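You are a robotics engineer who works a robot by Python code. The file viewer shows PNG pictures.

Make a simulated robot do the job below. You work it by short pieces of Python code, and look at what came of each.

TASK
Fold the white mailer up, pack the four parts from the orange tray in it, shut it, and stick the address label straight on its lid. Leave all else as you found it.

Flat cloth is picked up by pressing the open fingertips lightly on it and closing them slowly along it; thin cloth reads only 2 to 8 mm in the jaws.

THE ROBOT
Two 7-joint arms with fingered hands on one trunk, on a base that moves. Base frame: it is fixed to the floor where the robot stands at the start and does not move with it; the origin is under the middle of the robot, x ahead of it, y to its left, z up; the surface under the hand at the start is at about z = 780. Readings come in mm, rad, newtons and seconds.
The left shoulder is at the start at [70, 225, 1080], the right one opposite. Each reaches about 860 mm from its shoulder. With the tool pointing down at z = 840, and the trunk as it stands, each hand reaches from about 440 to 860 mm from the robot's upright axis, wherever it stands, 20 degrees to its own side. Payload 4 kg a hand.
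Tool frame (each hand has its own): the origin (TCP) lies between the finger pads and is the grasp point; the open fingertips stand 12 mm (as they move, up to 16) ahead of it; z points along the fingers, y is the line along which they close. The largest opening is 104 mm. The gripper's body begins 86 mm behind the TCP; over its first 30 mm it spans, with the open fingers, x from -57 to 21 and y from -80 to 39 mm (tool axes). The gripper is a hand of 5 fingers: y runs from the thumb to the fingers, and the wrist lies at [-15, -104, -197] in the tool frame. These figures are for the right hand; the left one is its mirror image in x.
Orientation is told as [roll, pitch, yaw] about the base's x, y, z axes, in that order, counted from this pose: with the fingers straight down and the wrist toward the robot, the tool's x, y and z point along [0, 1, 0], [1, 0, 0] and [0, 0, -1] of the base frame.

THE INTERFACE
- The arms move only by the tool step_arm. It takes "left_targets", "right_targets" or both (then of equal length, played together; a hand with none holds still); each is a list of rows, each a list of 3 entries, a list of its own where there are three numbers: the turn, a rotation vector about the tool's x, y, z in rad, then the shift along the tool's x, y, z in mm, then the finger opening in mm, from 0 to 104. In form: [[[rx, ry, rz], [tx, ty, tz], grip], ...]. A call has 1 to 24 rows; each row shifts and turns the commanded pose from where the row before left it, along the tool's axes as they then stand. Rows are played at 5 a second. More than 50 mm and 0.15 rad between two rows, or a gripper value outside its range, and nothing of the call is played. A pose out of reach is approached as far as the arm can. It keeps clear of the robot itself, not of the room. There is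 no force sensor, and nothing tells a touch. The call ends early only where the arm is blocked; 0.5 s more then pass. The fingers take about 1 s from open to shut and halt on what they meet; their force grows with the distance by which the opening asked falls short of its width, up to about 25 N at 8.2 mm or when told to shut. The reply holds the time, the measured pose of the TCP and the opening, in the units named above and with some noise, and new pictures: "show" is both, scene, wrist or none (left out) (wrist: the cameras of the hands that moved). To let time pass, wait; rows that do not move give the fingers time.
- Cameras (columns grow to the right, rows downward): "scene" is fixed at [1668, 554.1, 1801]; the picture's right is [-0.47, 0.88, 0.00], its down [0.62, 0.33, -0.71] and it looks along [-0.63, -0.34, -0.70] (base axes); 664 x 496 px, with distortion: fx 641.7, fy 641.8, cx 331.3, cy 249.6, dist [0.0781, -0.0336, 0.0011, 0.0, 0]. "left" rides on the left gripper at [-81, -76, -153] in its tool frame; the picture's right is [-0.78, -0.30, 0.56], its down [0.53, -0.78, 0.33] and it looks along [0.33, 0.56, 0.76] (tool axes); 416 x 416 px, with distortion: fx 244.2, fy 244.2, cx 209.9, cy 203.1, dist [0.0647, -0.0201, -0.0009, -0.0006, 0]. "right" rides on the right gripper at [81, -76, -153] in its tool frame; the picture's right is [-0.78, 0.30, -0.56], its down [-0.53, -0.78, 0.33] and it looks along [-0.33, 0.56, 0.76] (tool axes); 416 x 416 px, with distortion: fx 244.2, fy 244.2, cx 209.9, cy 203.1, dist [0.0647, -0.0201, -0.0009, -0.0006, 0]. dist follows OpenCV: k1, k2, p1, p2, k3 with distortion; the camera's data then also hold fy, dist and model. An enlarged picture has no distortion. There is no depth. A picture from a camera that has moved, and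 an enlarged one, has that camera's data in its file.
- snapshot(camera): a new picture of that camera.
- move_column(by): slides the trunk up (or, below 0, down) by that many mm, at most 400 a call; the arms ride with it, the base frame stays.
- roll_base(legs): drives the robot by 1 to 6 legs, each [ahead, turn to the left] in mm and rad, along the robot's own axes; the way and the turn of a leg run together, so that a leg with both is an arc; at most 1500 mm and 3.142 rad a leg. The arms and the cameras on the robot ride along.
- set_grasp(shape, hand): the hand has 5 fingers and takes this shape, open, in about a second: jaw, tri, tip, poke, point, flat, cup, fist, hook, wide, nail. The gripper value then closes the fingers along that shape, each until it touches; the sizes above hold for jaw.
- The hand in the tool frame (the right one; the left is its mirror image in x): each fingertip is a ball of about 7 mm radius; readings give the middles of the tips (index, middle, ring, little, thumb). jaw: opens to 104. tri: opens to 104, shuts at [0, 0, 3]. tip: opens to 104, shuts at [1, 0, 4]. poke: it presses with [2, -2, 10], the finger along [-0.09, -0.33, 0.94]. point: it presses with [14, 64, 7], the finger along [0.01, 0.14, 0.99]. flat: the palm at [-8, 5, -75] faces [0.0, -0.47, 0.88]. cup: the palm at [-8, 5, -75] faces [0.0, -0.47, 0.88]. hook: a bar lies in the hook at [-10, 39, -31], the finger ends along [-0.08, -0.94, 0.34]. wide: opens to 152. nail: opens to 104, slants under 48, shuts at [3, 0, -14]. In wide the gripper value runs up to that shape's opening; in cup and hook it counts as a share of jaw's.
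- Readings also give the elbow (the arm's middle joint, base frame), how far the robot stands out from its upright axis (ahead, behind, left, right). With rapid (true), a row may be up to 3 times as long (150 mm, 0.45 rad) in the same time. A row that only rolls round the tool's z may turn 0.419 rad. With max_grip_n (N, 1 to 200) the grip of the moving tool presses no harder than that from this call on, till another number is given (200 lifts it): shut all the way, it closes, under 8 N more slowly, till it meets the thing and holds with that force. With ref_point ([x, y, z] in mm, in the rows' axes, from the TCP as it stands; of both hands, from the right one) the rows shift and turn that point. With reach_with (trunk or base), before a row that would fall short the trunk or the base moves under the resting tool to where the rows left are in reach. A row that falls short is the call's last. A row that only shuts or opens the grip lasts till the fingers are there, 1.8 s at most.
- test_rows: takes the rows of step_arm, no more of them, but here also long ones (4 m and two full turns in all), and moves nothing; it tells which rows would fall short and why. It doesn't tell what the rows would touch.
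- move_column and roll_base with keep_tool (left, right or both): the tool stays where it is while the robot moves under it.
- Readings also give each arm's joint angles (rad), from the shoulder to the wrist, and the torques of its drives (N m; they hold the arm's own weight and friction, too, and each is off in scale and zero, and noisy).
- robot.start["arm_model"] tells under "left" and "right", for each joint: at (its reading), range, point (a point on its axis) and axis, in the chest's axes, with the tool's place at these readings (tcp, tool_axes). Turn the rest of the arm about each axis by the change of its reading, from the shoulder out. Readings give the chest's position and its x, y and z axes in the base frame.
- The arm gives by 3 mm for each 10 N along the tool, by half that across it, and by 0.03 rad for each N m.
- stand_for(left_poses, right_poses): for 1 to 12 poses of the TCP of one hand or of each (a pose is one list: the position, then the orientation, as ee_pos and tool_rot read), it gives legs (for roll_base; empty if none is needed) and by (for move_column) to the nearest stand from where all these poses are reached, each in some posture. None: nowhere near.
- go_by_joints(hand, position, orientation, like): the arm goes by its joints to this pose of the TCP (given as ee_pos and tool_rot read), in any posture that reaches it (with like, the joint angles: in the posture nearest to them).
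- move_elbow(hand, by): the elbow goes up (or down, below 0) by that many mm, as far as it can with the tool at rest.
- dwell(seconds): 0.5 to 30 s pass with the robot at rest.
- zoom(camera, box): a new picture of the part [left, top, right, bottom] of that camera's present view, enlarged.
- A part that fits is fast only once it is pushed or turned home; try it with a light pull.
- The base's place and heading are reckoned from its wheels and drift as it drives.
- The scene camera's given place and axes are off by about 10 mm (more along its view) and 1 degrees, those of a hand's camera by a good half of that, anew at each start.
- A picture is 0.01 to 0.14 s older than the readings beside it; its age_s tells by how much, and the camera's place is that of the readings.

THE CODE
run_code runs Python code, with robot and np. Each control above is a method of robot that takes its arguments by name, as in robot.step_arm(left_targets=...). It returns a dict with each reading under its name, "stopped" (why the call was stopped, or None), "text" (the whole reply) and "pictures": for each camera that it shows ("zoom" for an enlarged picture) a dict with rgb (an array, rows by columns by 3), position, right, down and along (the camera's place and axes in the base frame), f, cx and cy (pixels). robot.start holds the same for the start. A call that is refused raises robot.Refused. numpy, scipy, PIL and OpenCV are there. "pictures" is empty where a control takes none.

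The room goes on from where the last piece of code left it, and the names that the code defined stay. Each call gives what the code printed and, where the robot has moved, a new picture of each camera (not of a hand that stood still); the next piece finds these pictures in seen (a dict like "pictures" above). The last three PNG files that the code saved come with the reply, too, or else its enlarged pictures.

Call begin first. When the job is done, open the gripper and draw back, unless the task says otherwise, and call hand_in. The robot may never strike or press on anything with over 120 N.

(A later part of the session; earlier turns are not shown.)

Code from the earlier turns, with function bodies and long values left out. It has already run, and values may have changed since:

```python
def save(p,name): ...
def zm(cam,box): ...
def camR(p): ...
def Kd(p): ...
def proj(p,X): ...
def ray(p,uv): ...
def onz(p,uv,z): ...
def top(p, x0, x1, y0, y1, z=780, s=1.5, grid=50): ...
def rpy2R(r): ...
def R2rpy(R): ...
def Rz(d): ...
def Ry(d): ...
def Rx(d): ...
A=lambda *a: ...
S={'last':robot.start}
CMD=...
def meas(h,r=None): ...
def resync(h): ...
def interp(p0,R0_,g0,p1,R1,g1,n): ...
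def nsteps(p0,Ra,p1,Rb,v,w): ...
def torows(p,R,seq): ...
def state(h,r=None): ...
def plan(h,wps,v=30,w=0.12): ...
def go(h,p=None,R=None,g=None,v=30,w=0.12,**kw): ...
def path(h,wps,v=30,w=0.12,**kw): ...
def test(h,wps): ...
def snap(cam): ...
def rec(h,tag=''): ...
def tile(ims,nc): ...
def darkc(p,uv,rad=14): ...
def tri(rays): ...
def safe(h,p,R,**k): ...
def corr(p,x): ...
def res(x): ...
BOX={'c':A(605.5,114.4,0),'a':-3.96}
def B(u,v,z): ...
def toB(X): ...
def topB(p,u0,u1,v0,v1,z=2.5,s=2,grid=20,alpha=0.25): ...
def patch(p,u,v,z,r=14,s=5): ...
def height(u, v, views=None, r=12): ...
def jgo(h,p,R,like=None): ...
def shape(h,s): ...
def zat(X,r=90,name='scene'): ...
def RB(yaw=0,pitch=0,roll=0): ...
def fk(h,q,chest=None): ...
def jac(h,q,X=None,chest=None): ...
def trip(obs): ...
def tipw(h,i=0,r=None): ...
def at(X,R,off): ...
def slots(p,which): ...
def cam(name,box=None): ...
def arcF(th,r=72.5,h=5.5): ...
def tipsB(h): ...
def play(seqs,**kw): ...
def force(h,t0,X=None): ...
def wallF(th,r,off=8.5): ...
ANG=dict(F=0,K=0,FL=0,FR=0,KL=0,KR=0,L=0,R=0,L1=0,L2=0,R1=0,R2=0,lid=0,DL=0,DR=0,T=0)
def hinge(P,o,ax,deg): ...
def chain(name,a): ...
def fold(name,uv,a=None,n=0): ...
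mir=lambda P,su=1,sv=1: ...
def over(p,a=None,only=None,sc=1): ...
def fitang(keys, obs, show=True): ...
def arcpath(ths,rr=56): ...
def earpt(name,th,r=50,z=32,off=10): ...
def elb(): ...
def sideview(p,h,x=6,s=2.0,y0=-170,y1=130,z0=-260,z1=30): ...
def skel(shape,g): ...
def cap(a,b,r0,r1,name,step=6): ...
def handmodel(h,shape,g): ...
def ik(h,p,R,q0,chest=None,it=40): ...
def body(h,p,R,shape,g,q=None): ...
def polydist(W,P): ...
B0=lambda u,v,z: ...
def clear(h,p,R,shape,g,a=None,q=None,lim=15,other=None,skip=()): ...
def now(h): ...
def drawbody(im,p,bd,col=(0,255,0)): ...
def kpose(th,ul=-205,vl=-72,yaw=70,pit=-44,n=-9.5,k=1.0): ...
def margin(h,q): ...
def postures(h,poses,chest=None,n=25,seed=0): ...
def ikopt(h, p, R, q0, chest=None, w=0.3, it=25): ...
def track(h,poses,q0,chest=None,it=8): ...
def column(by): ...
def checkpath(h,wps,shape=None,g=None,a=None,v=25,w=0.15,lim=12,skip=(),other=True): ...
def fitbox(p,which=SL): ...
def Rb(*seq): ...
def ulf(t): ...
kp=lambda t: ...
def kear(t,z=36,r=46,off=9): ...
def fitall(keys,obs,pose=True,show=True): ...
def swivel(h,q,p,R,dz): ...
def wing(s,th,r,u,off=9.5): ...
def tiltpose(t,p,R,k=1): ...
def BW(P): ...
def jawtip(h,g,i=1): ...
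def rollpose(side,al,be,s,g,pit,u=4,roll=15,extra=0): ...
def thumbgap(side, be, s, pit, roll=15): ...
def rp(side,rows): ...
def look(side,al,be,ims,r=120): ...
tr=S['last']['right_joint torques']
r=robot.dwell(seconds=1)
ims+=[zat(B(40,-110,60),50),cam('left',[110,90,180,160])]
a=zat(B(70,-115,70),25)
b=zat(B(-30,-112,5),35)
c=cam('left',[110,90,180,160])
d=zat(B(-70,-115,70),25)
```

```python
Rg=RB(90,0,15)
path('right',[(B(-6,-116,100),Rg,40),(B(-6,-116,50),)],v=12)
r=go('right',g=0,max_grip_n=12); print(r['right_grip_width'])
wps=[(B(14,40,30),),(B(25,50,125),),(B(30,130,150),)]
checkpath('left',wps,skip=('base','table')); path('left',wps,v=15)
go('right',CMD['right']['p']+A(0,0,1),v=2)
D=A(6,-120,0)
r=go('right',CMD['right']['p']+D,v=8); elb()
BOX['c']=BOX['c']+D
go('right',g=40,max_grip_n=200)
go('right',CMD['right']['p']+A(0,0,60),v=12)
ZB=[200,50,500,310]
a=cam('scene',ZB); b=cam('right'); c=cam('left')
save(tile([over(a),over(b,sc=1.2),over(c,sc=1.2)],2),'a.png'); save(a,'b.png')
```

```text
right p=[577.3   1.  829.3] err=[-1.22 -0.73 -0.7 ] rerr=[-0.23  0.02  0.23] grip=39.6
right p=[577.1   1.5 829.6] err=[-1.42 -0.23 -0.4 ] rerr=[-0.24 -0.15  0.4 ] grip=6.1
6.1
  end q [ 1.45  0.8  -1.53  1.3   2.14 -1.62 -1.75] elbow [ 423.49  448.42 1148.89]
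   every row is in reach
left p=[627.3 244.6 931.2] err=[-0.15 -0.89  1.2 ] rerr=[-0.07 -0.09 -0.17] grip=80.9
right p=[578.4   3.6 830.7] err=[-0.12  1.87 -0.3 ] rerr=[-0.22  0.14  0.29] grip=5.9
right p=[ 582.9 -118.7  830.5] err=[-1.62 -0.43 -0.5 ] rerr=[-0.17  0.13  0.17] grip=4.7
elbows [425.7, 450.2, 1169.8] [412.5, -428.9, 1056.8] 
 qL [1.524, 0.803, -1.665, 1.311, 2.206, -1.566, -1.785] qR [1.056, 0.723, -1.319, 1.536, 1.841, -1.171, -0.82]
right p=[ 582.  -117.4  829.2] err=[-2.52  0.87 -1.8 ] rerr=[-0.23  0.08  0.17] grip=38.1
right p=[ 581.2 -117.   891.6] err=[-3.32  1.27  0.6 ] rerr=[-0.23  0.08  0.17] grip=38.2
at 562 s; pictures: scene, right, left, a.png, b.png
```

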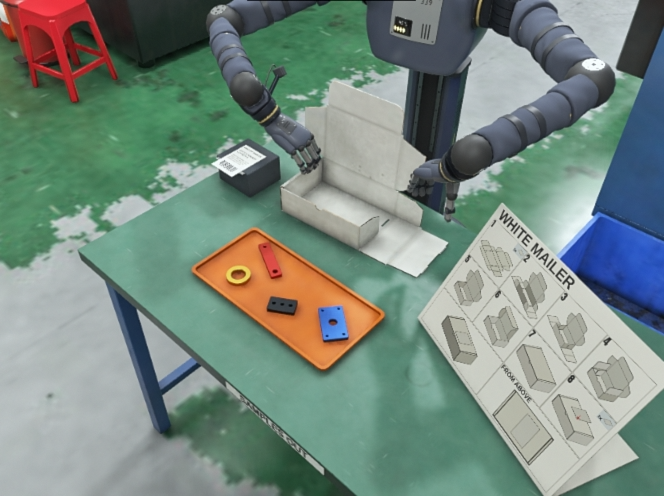

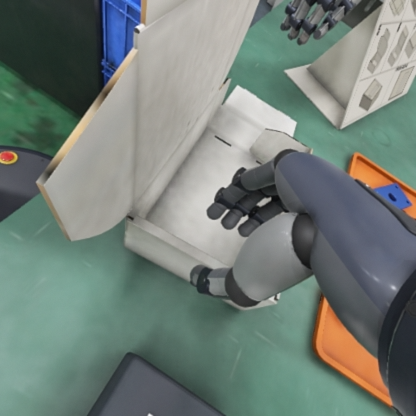

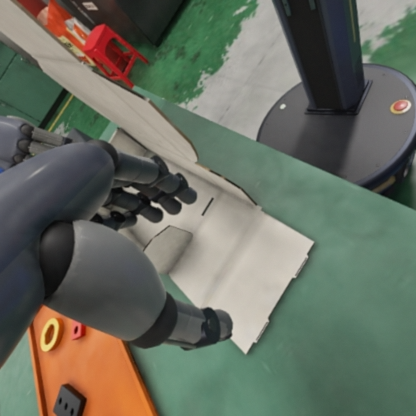

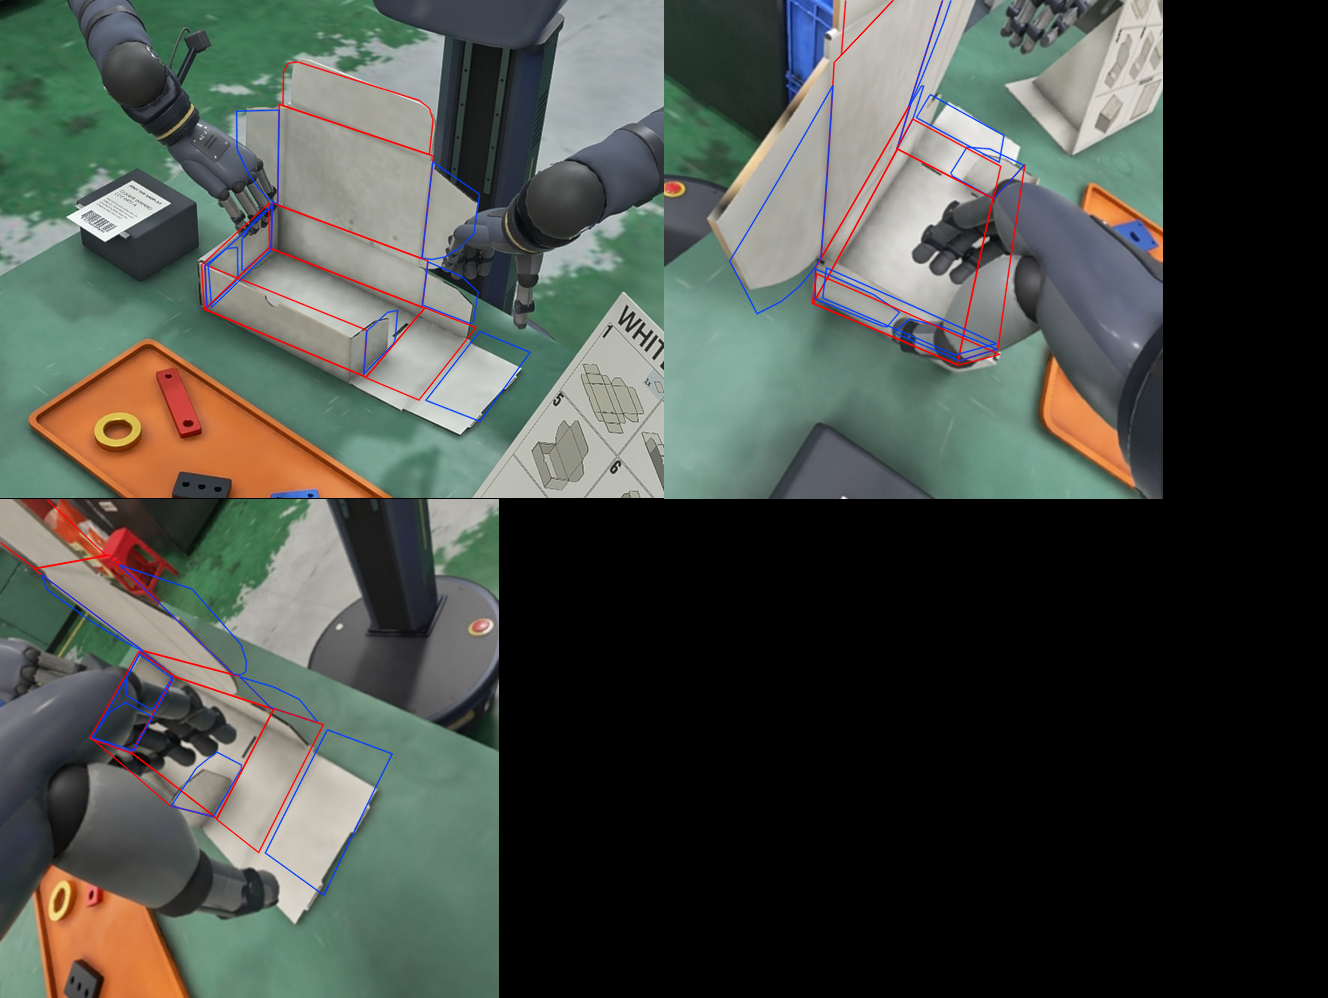

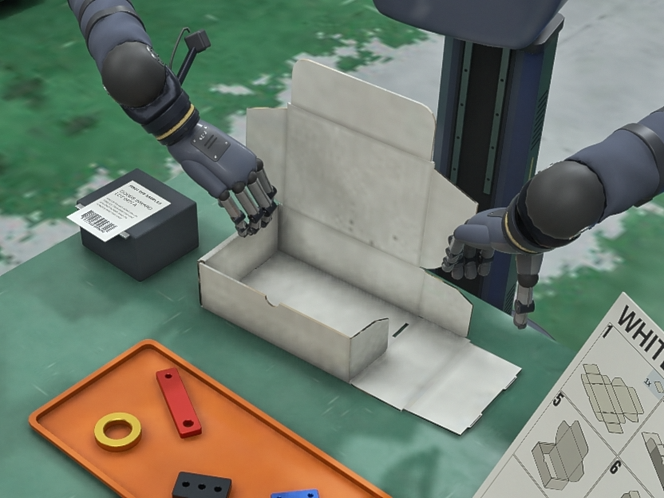

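```python
fitall(['K','F','FL'],[(c,'L2',(-71,270),1.5,(314,241.5)),(c,'L2',(71,270),1.5,(246.5,353.5)),(c,'base',(-40.6,112.3),1.5,darkc(c,(207,206),14)),
 (a,'L2',(71,270),1.5,(460,433)),(a,'L2',(-71,270),1.5,(521,368)),(a,'base',(-40.6,112.3),1.5,darkc(a,(400,330),14)),(a,'F',(150,116),0,(351,337)),(a,'F',(150,-116),0,(201,262)),
 (a,'DR',(-269,-171.5),1.5,(246,109)),(a,'DL',(-269,171.5),1.5,(477,203)),(a,'FL',(132,188),0,(388,319))])
save(tile([over(a),over(b,sc=1.2),over(c,sc=1.2)],2),'a.png')
RR=RB(125); 
wps=[(B(20,-90,125),RB(110,0,5),80),(B(14,-38,115),RR),(B(14,-38,28),)]
checkpath('right',wps,skip=('base','table'))
RqL=RB(-88,-14); PTL=A(-14,64,-0.5)
def kearL(t,z=36,r=48,off=9): return at(B(*earpt('KL',t,r=r,z=z,off=off)),RqL,PTL)
for t in (-10,0,30,60,90,124):
    q,e=ikopt('left',kearL(t),RqL,S['last']['left_joint angles']); print(t,round(margin('left',q),2),fk('left',q)[2][3].round(),clear('left',kearL(t),RqL,'point',104,dict(ANG,K=90,KL=t),q,lim=20))
```

```text
box [606.08  -5.09] -8.29 {'K': 84.5, 'F': 91.3, 'FL': 86.0} res mm [ 1.8 -0.9  1.3  0.1 -0.2  0.1 -0.5  2.  -0.4  0.2 -1.3  0.3  0.3 -0.9 -1.5 -0.8  0.4 -1.1 -0.6  0.9  0.1 -0.1]
  end q [ 1.09  0.44 -1.34  1.32  1.78 -1.27 -1.32] elbow [ 456.77 -349.12 1044.13]
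   every row is in reach
-10 0.65 [ 327.  503. 1075.] KL:idx2=-4
0 0.65 [ 332.  499. 1072.] KL:idx2=-2
30 0.66 [ 350.  485. 1064.] KL:idx3=1
60 0.69 [ 367.  470. 1057.] KL:idx3=1
90 0.71 [ 378.  458. 1052.] KL:idx3=1
124 0.74 [ 383.  453. 1050.] FL:mid1=15 KL:idx3=1
at 562 s; pictures: scene, a.png
```

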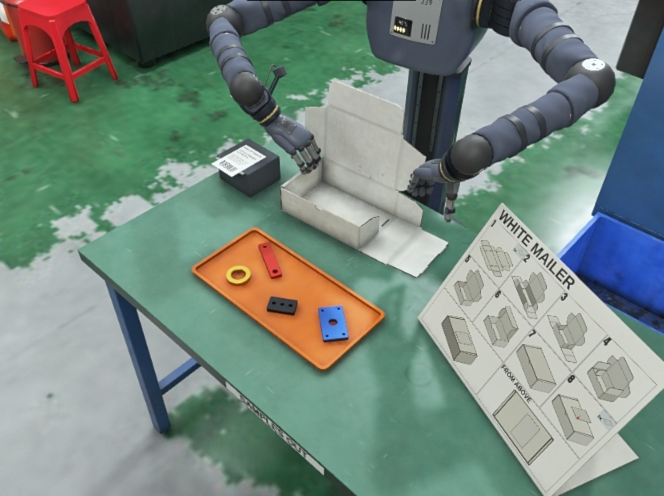

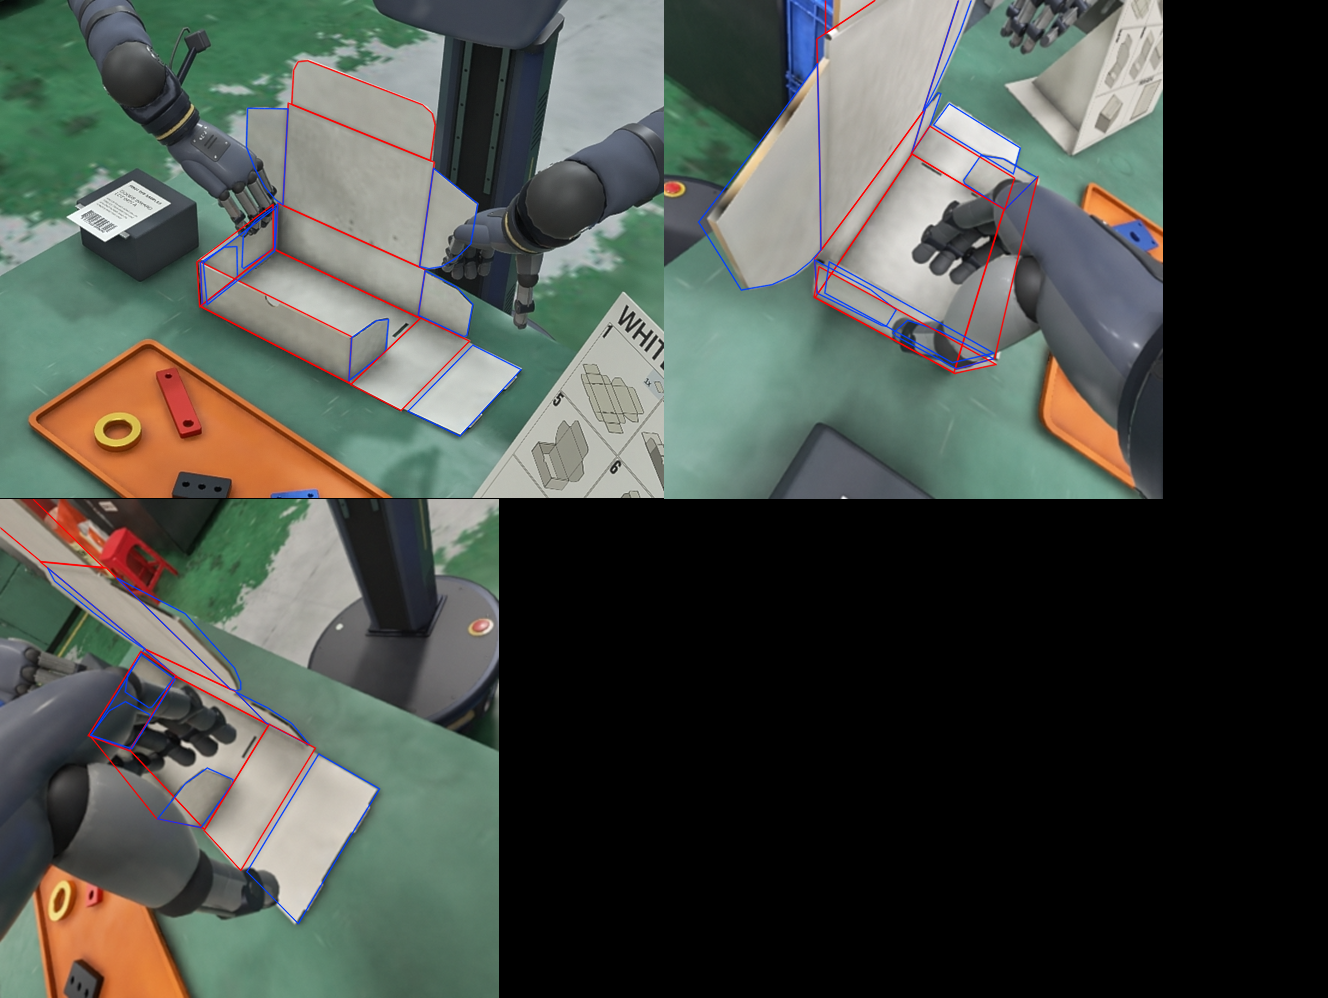

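```python
path('right',wps,v=18); tr=S['last']['right_joint torques']
go('right',B(14,-38,5),v=5); print(force('right',tr)); elb()
print(clear('right',*meas('right'),'jaw',80,dict(ANG,K=93),S['last']['right_joint angles'],skip=('base','table'),lim=25))
go('left',B(-40,290,130),RqL,v=20); shape('left','point')
wps=[(at(B(-108,232,50),RqL,PTL),),(at(B(-108,164,36),RqL,PTL),)]
checkpath('left',wps); elb()
```

```text
right p=[611.5 -44.6 807.1] err=[-2.96  0.11 -0.9 ] rerr=[-0.2  -0.49  0.  ] grip=81.1
right p=[611.9 -43.9 793.7] err=[-2.56  0.81  8.7 ] rerr=[ 0.46 -0.28  0.  ] grip=80.1
[-1.77 -0.98 15.08]
elbows [425.7, 449.8, 1168.9] [456.4, -342.9, 1038.6] 
 qL [1.524, 0.805, -1.665, 1.311, 2.204, -1.567, -1.787] qR [1.066, 0.436, -1.354, 1.292, 1.775, -1.239, -1.358]
R2:th1=22
left p=[606.1 287.8 909.9] err=[-2.21  0.15 -0.1 ] rerr=[ 0.22 -0.25 -0.31] grip=80.9
point 0.1 [[-14.4, 63.9, -0.2], [10.3, -8.1, -52.5], [25.4, -9.7, -59.5], [36.9, -11.4, -60.1], [-18.0, 32.8, -27.0]]
  end q [ 0.98  1.1  -1.45  1.6   2.28 -1.   -1.64] elbow [ 322.07  509.15 1091.92]
   every row is in reach
elbows [349.0, 513.9, 1149.3] [453.8, -348.5, 1037.5] 
 qL [1.361, 1.096, -1.607, 1.408, 2.431, -1.262, -1.627] qR [1.065, 0.436, -1.353, 1.286, 1.78, -1.241, -1.367]
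at 570 s; pictures: scene, right, left
```

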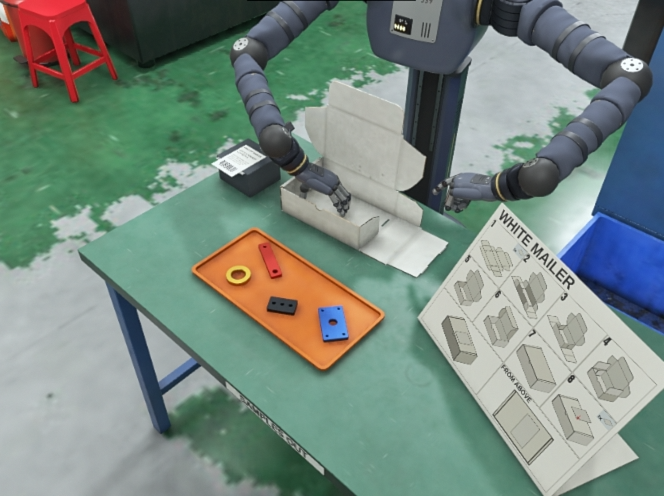

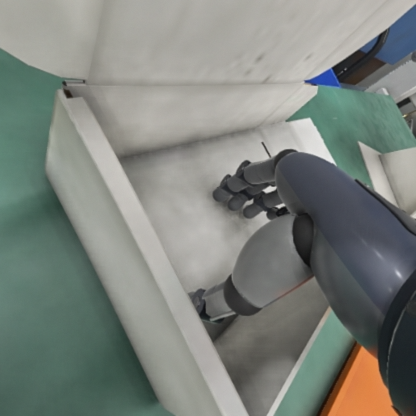

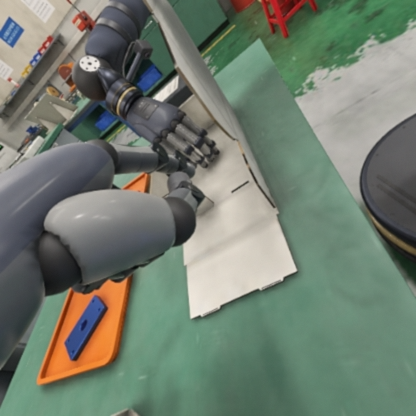

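```python
path('left',wps,v=15); elb(); tl=S['last']['left_joint torques']; ims=[]
r=path('left',[(kearL(t),) for t in (-10,0,10,20,30,40,50,60)],v=4,quiet=True); print(tipsB('left')[0],force('left',tl,tipw('left',0)))
ims.append(over(zat(B(0,116,50),110),dict(ANG,K=90,KL=60),['K','KL','FL','F']))
r=path('left',[(kearL(t),) for t in (70,80,90,100,110,118,125)],v=4); print(tipsB('left')[0])
ims.append(over(zat(B(0,116,50),110),dict(ANG,K=90,KL=124),['K','KL','FL','F'])); robot.dwell(seconds=0.7)
r=path('left',[(kearL(t),) for t in (110,95,80,68)]+[(at(B(-35,200,90),RqL,PTL),)],v=6)
robot.dwell(seconds=1)
a=zat(B(0,116,50),90); b=cam('right',[220,70,340,190])
ims+=[over(a,dict(ANG,K=88,KL=90),['K','KL','FL','F']),over(b,dict(ANG,K=88,KL=90),['K','KL','FL','F'],sc=1.2)]
save(tile(ims,2),'a.png'); elb()
```

```text
left p=[541.7 234.  800.6] err=[-1.86  1.16  0.57] rerr=[ 0.24 -0.14 -0.23] grip=0.1
elbows [333.2, 510.7, 1111.4] [455.5, -341.8, 1036.5] 
 qL [1.124, 1.103, -1.653, 1.606, 2.37, -0.941, -1.698] qR [1.068, 0.433, -1.356, 1.292, 1.772, -1.239, -1.353]
[-41.77 148.57  37.81] [-1.36  0.61 -0.86]
left p=[607.3 155.9 800. ] err=[-1.62  1.46 -0.03] rerr=[ 0.24 -0.14 -0.23] grip=96.0
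[-34.37  98.99  35.29]
left p=[619.9 258.1 852.6] err=[-1.09  0.16 -1.43] rerr=[ 0.17 -0.24 -0.31] grip=96.0
elbows [369.3, 490.9, 1119.5] [453.0, -345.3, 1037.9] 
 qL [1.262, 0.988, -1.613, 1.333, 2.424, -1.171, -1.684] qR [1.072, 0.435, -1.358, 1.295, 1.772, -1.241, -1.347]
at 591 s; pictures: scene, left, a.png
```

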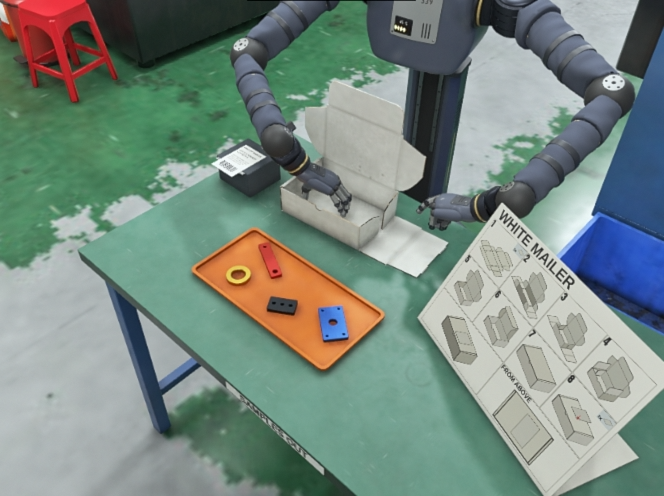

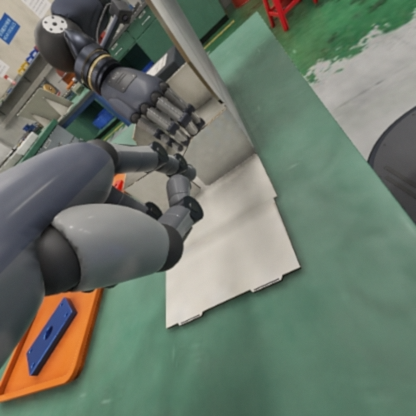

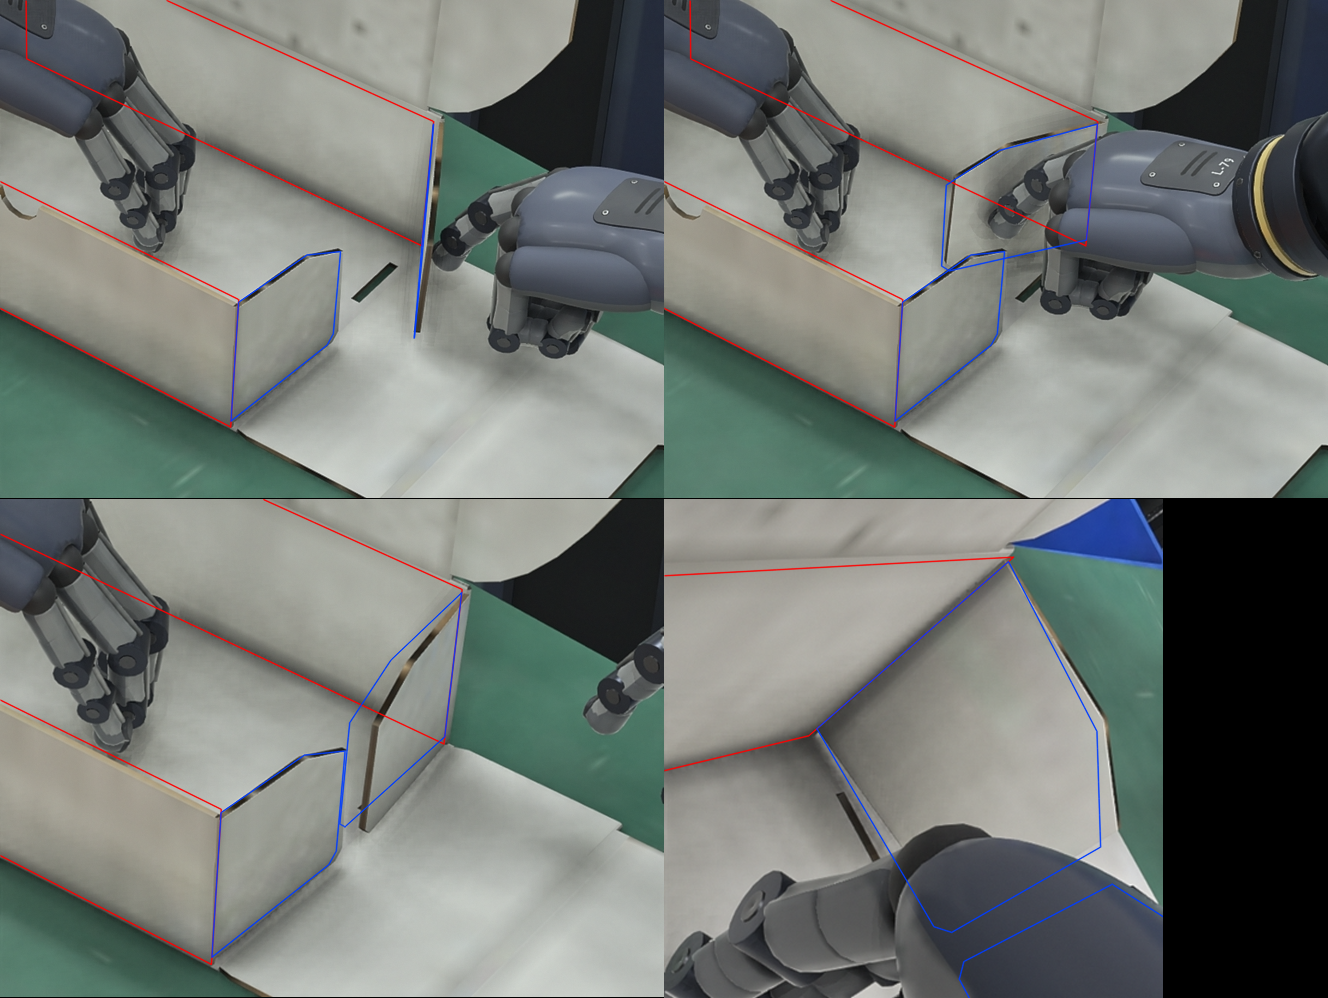

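```python
path('left',[(kearL(70),)]+[(kearL(t),) for t in (85,100,115,122,128)],v=6,quiet=True); robot.dwell(seconds=0.5)
path('left',[(kearL(t),) for t in (110,95,80,68)]+[(at(B(-35,200,90),RqL,PTL),)],v=6)
robot.dwell(seconds=0.7)
a=zat(B(0,116,50),90); save(over(a,dict(ANG,K=88,KL=90),['K','KL','FL','F']),'a.png')
ANG.update(K=87,KL=87)
RwL=RB(10,10,-15); HIl=A(-8,33,-17)
wps=[(at(B(-30,210,160),RqL,PTL),),(B(40,230,160),RB(-40,0,0)),(at(B(112,228,110),RwL,HIl),RwL)]
checkpath('left',wps)
path('left',wps,v=22); shape('left','hook'); elb()
Rpn=RB(0,12)
wpr=[(B(14,-38,30),),(B(30,-45,125),None,50),(B(100,-50,150),RB(60,10)),(B(90,-50,110),Rpn),(B(77,-50,58),Rpn)]
checkpath('right',wpr,skip=('table','base'),lim=20)
checkpath('left',[(at(B(102,228,22.5),RwL,HIl),)],skip=('table','L2'),lim=20)
```

```text
left p=[620.9 255.9 853.2] err=[-0.09 -2.04 -0.83] rerr=[ 0.17 -0.24 -0.2 ] grip=96.2
  end q [ 1.37  0.86 -1.61  1.6   1.2  -0.9   0.99] elbow [ 406.94  464.49 1139.9 ]
   every row is in reach
left p=[713.3 207.8 876.2] err=[-0.69  1.16 -1.32] rerr=[-0.07  0.08 -0.09] grip=96.2
hook 39.9 [[-8.0, 35.1, -14.3], [9.9, 39.8, -8.2], [29.0, 32.3, -15.1], [46.8, 24.6, -28.6], [-48.1, 50.0, -42.7]]
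elbows [422.2, 454.0, 1200.4] [453.8, -345.8, 1040.2] 
 qL [1.662, 0.81, -2.044, 1.597, 1.344, -0.686, 1.072] qR [1.065, 0.431, -1.36, 1.286, 1.772, -1.234, -1.36]
  22/23 [ 81. -50.  75.] F:th3=17
  end q [ 1.26  0.44 -1.56  1.59  0.85 -1.36  1.38] elbow [ 473.39 -346.61 1092.86]
   every row is in reach
  end q [ 1.4   0.79 -1.94  1.51  1.14 -0.61  1.13] elbow [ 422.06  447.12 1139.49]
   every row is in reach
at 610 s; pictures: scene, left, a.png
```

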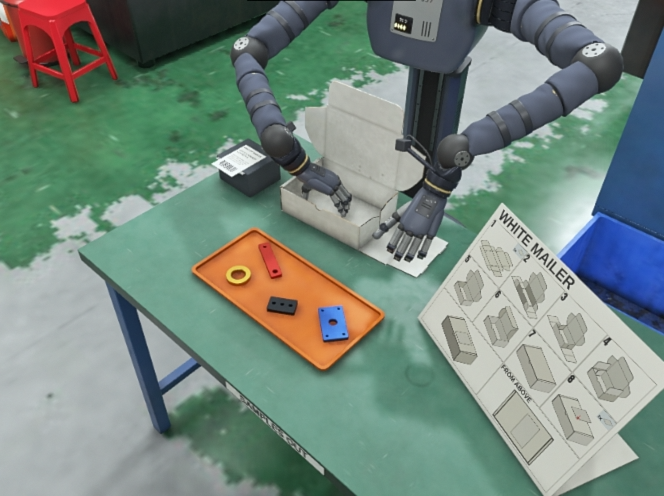

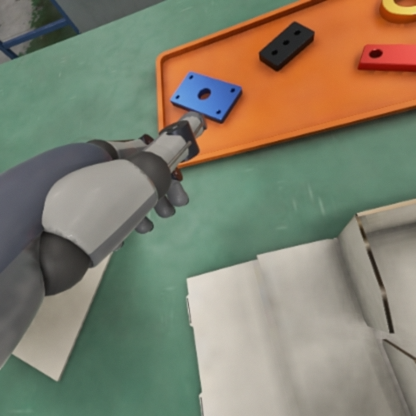

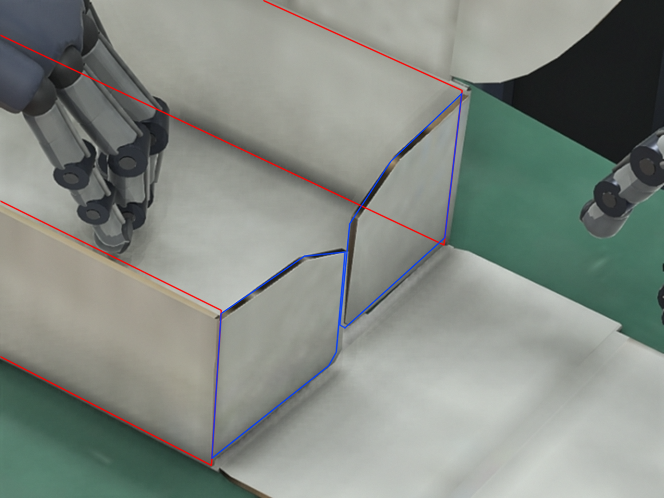

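```python
ANG.update(KL=89)
wpr=[(B(14,-38,30),),(B(30,-45,125),None,50),(B(100,-45,150),RB(60,10)),(B(90,-42,110),Rpn)]
path('right',wpr,v=20)
r=robot.move_elbow(hand='right',by=60); S['last']=r; elb()
Rpn=RB(0,8)
path('right',[(B(79,-42,58),Rpn,50),(None,None,24)],v=12); print(tipsB('right'))
r=go('right',g=0,max_grip_n=7); print(tipsB('right'))
P0=CMD['right']['p'].copy()
BOX['t']=16; print(clear('right',*tiltpose(16,P0,Rpn),'jaw',3,None,ik('right',*tiltpose(16,P0,Rpn),S['last']['right_joint angles'])[0],lim=25)); BOX['t']=0
path('right',[tiltpose(t,P0,Rpn) for t in (4,8,12,16)],v=5,w=0.05)
robot.dwell(seconds=0.5)
a=cam('left'); b=cam('scene',ZB); BOX['t']=16
save(tile([over(a,sc=1.2),over(b)],2),'a.png'); elb()
```

```text
right p=[685.9 -58.9 891.3] err=[-3.19  0.73  1.3 ] rerr=[-0.07 -0.07  0.51] grip=49.6
elbows [422.1, 450.7, 1199.9] [496.5, -339.4, 1171.7] 
 qL [1.682, 0.806, -2.063, 1.6, 1.354, -0.681, 1.073] qR [1.55, 0.41, -1.785, 1.602, 1.096, -1.269, 1.449]
right p=[675.4 -56.5 836.9] err=[-2.8   1.54 -1.1 ] rerr=[-0.04 -0.26  0.1 ] grip=22.2
[[ 93.21 -34.45  49.92]
 [ 93.46 -51.75  50.8 ]
 [ 95.92 -67.45  53.8 ]
 [ 99.16 -82.74  66.38]
 [ 57.77 -41.01  56.35]]
right p=[675.2 -56.6 836.8] err=[-3.    1.44 -1.2 ] rerr=[-0.15 -0.25  0.23] grip=0.0
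[[ 81.62 -35.09  52.06]
 [ 81.46 -51.9   51.92]
 [ 81.45 -67.69  54.39]
 [ 82.67 -82.86  68.19]
 [ 68.74 -41.04  54.43]]
F:th3=-4 R2:lit3=24
right p=[653.3 -53.  879.9] err=[-3.06  1.86  0.87] rerr=[-0.31 -0.15  0.4 ] grip=0.0
elbows [422.9, 449.9, 1200.2] [491.4, -342.7, 1158.9] 
 qL [1.686, 0.808, -2.061, 1.602, 1.358, -0.684, 1.072] qR [1.51, 0.424, -1.892, 1.923, 0.599, -1.431, 1.855]
at 625 s; pictures: scene, right, a.png
```

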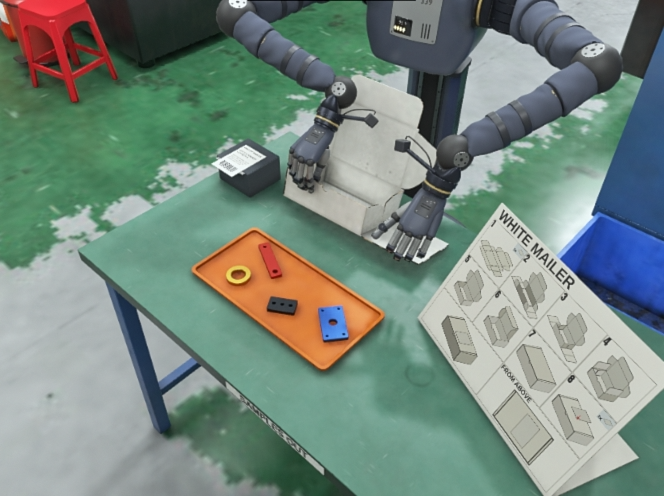

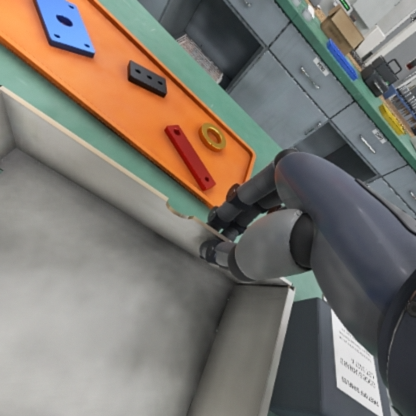

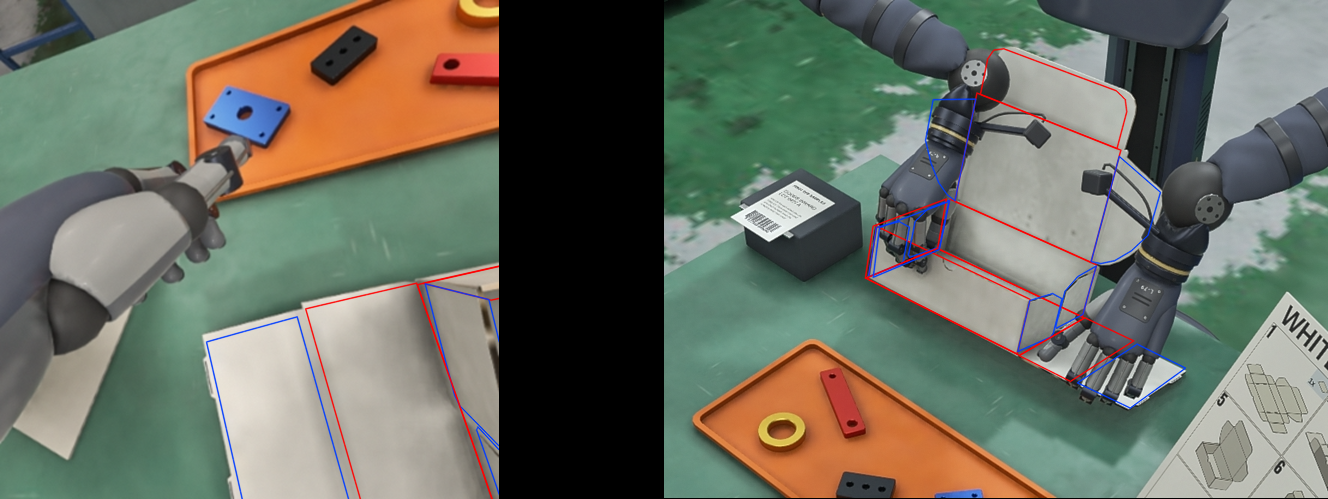

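```python
path('left',[(at(B(107,228,60),RwL,HIl),),(at(B(107,228,22.5),RwL,HIl),)],v=12)
go('left',at(B(60,228,22.5),RwL,HIl),v=6); print(tipsB('left'))
path('right',[tiltpose(t,P0,Rpn) for t in (13,10,8)],v=4,w=0.04)
go('right',g=50,max_grip_n=200)
robot.dwell(seconds=0.5); BOX['t']=10.5
a=cam('scene',ZB); save(over(a),'a.png')
wpr=[(B(66,-42,140),RB(0,12)),(B(70,-45,170),RB(60,10)),(B(5,-38,150),RR,80),(B(8,-38,50),RR)]
checkpath('right',wpr,skip=('table','base'))
```

```text
left p=[710.7 208.8 789.4] err=[ 1.65  1.44 -0.62] rerr=[ 0.04  0.09 -0.17] grip=39.8
left p=[663.7 215.2 789.1] err=[ 1.16  1.06 -0.92] rerr=[ 0.05 -0.03 -0.17] grip=39.8
[[ 61.   229.32  21.22]
 [ 60.64 244.65   9.24]
 [ 52.18 262.79  12.39]
 [ 40.99 281.53  22.74]
 [ 87.01 199.78  53.39]]
right p=[665.2 -54.  859. ] err=[-3.5   2.66 -0.29] rerr=[-0.29 -0.02  0.61] grip=0.0
right p=[665.3 -54.1 858.9] err=[-3.4   2.56 -0.39] rerr=[-0.31 -0.13  0.5 ] grip=48.9
  end q [ 1.16  0.48 -1.42  1.38  1.84 -1.23 -1.28] elbow [ 462.52 -359.08 1067.69]
   every row is in reach
at 634 s; pictures: scene, right, left, a.png
```

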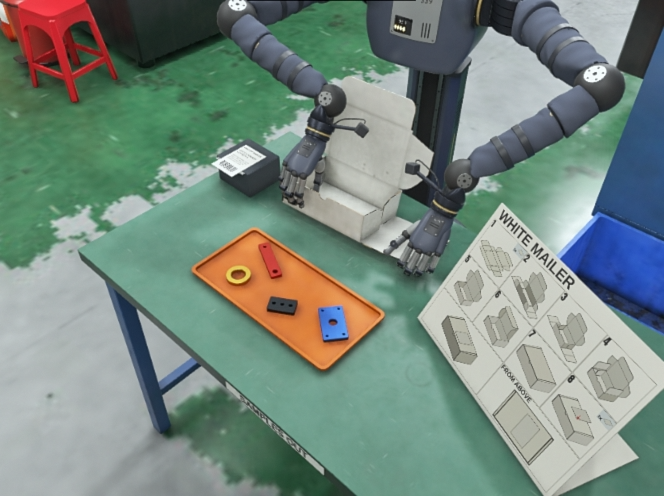

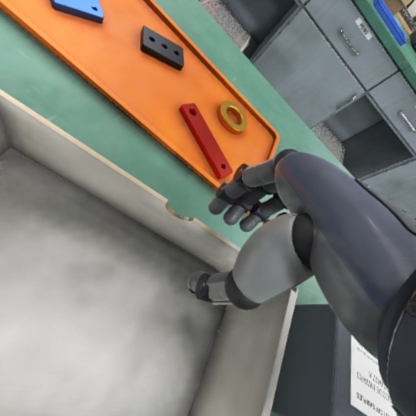

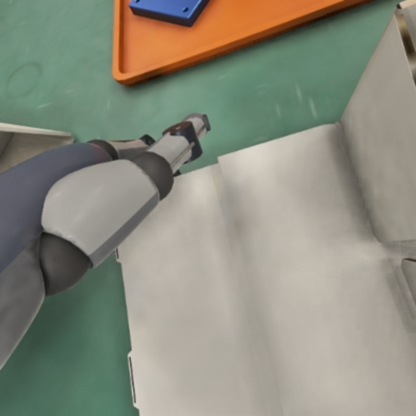

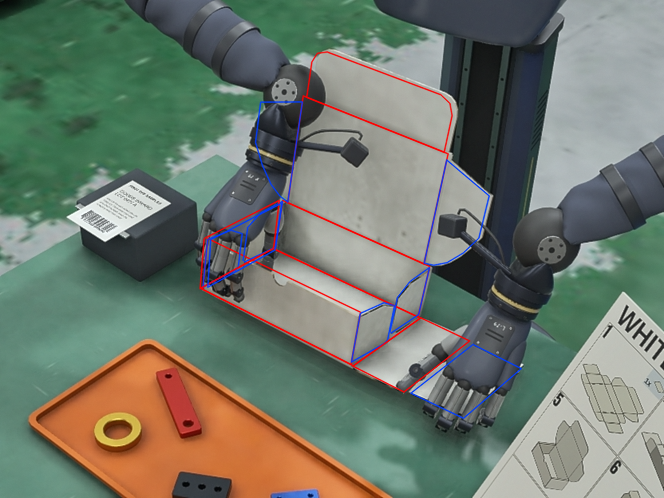

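```python
path('right',wpr[:3],v=18)
jgo('right',CMD['right']['p']+A(0,0,3),RR,like=S['last']['right_joint angles'])
path('right',wpr[3:],v=15); tr=S['last']['right_joint torques']
path('right',[(B(12,-38,25),),(B(14,-38,5),)],v=4); print(force('right',tr))
BOX['t']=0; ANG.update(L=17)
a=cam('scene',ZB); b=cam('right'); c=cam('left')
save(tile([over(a),over(b,sc=1.2),over(c,sc=1.2)],2),'a.png'); save(a,'b.png')
```

```text
right p=[602.3 -41.8 930.6] err=[-3.25  1.61  0.6 ] rerr=[-0.31  0.1   0.23] grip=80.6
right p=[605.4 -43.9 932. ] err=[-0.15 -0.49 -1.  ] rerr=[-0.31  0.23  0.23] grip=80.6 [472.2, -373.2, 1118.8] [1.365, 0.524, -1.405, 1.506, 1.967, -1.325, -1.134]
right p=[608.6 -42.2 829.1] err=[ 0.08  1.64 -0.9 ] rerr=[-0.36  0.2   0.23] grip=80.6
right p=[613.6 -43.  794. ] err=[-0.86  1.71  9.  ] rerr=[ 0.44 -0.1   0.29] grip=80.1
[-2.07  0.71 16.98]
at 644 s; pictures: scene, right, a.png, b.png
```

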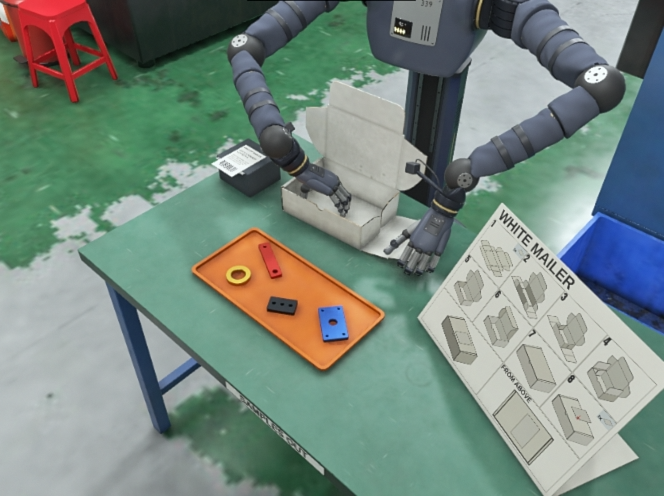

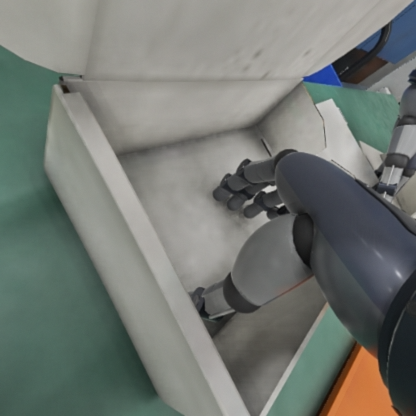

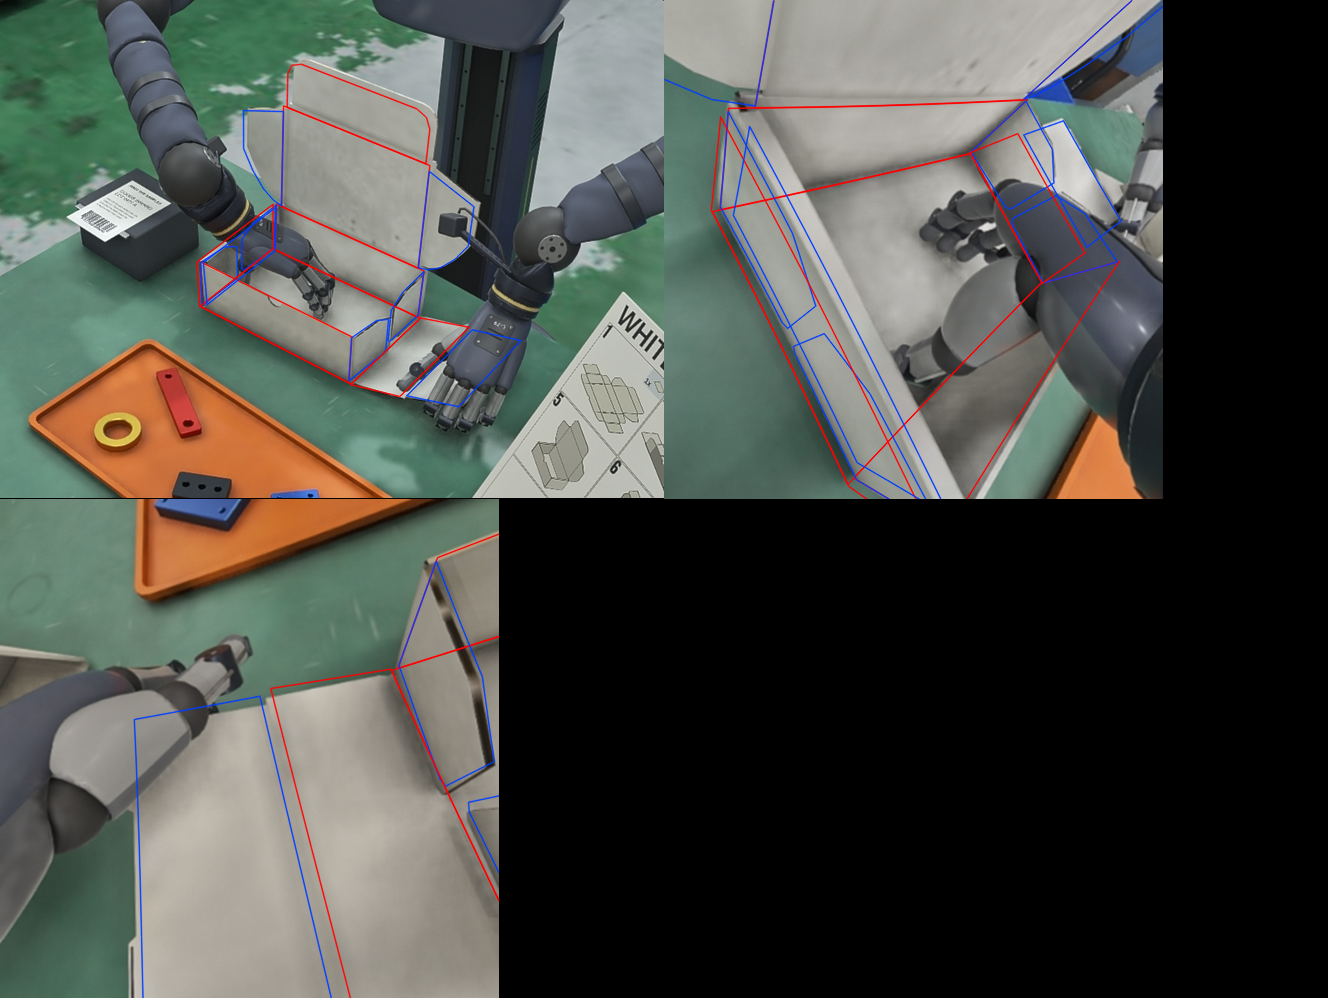

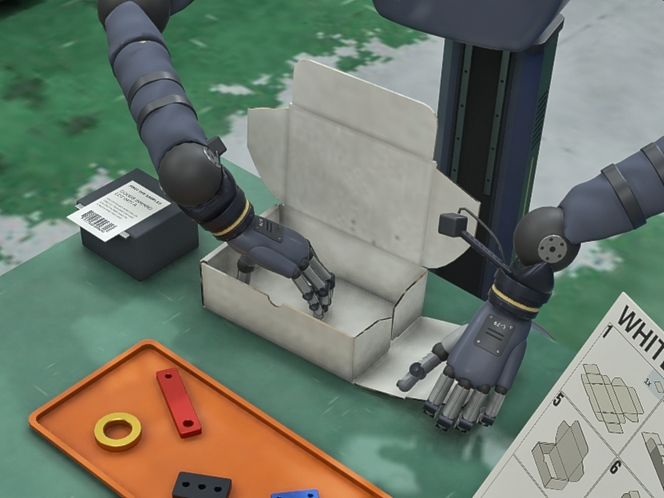

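```python
BOX['c']=B(-2,2,-780); ANG.update(K=86)
print(tipsB('left')[0]); uW=57; ims=[]
for t,rr in ((30,115),(62,121),(93,126)):
    p=at(B(*wing(1,t,rr,uW)),RwL,HIl); q,e=ikopt('left',p,RwL,S['last']['left_joint angles'],it=3); print(t,clear('left',p,RwL,'hook',104,dict(ANG,L=min(t,90),K=88),q,other=now('right')))
r=path('left',[(at(B(*wing(1,t,rr,uW)),RwL,HIl),) for t,rr in [(20,112),(25,114),(30,115),(38,116),(46,118),(54,119),(62,121)]],v=5)
ims+=[over(zat(B(0,130,80),130),dict(ANG,L=62))]
r=path('left',[(at(B(*wing(1,t,rr,uW)),RwL,HIl),) for t,rr in [(70,123),(78,124),(86,125),(93,126)]],v=5)
robot.dwell(seconds=2)
c1=cam('left'); ims+=[over(c1,dict(ANG,L=90),sc=1.2)]
r=path('left',[(at(B(*wing(1,t,rr,uW)),RwL,HIl),) for t,rr in [(82,125),(70,124),(58,124),(46,125)]],v=7)
robot.dwell(seconds=1)
a=zat(B(0,130,80),130); c=cam('left')
ims+=[over(a,dict(ANG,L=60)),over(c,dict(ANG,L=60),sc=1.2)]
save(tile(ims,2),'a.png'); elb()
```

```text
[ 62.29 225.25  21.36]
30 L2:idx2=-3
62 L2:idx3=1
93 L2:idx3=-6
left p=[651.1 173.1 872.1] err=[-0.53 -0.89  0.7 ] rerr=[-0.01 -0.03 -0.1 ] grip=40.1
left p=[644.7 112.4 894. ] err=[ 2.05  0.06 -1.34] rerr=[ 0.05 -0.03 -0.23] grip=40.1
left p=[658.1 202.1 851.2] err=[ 2.36 -0.06 -1.14] rerr=[ 0.05 -0.03 -0.23] grip=40.1
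elbows [394.2, 478.6, 1177.7] [464.2, -343.7, 1053.0] 
 qL [1.557, 0.927, -1.974, 1.81, 1.086, -0.737, 1.264] qR [1.121, 0.435, -1.45, 1.274, 1.848, -1.189, -1.379]
at 661 s; pictures: scene, left, a.png
```

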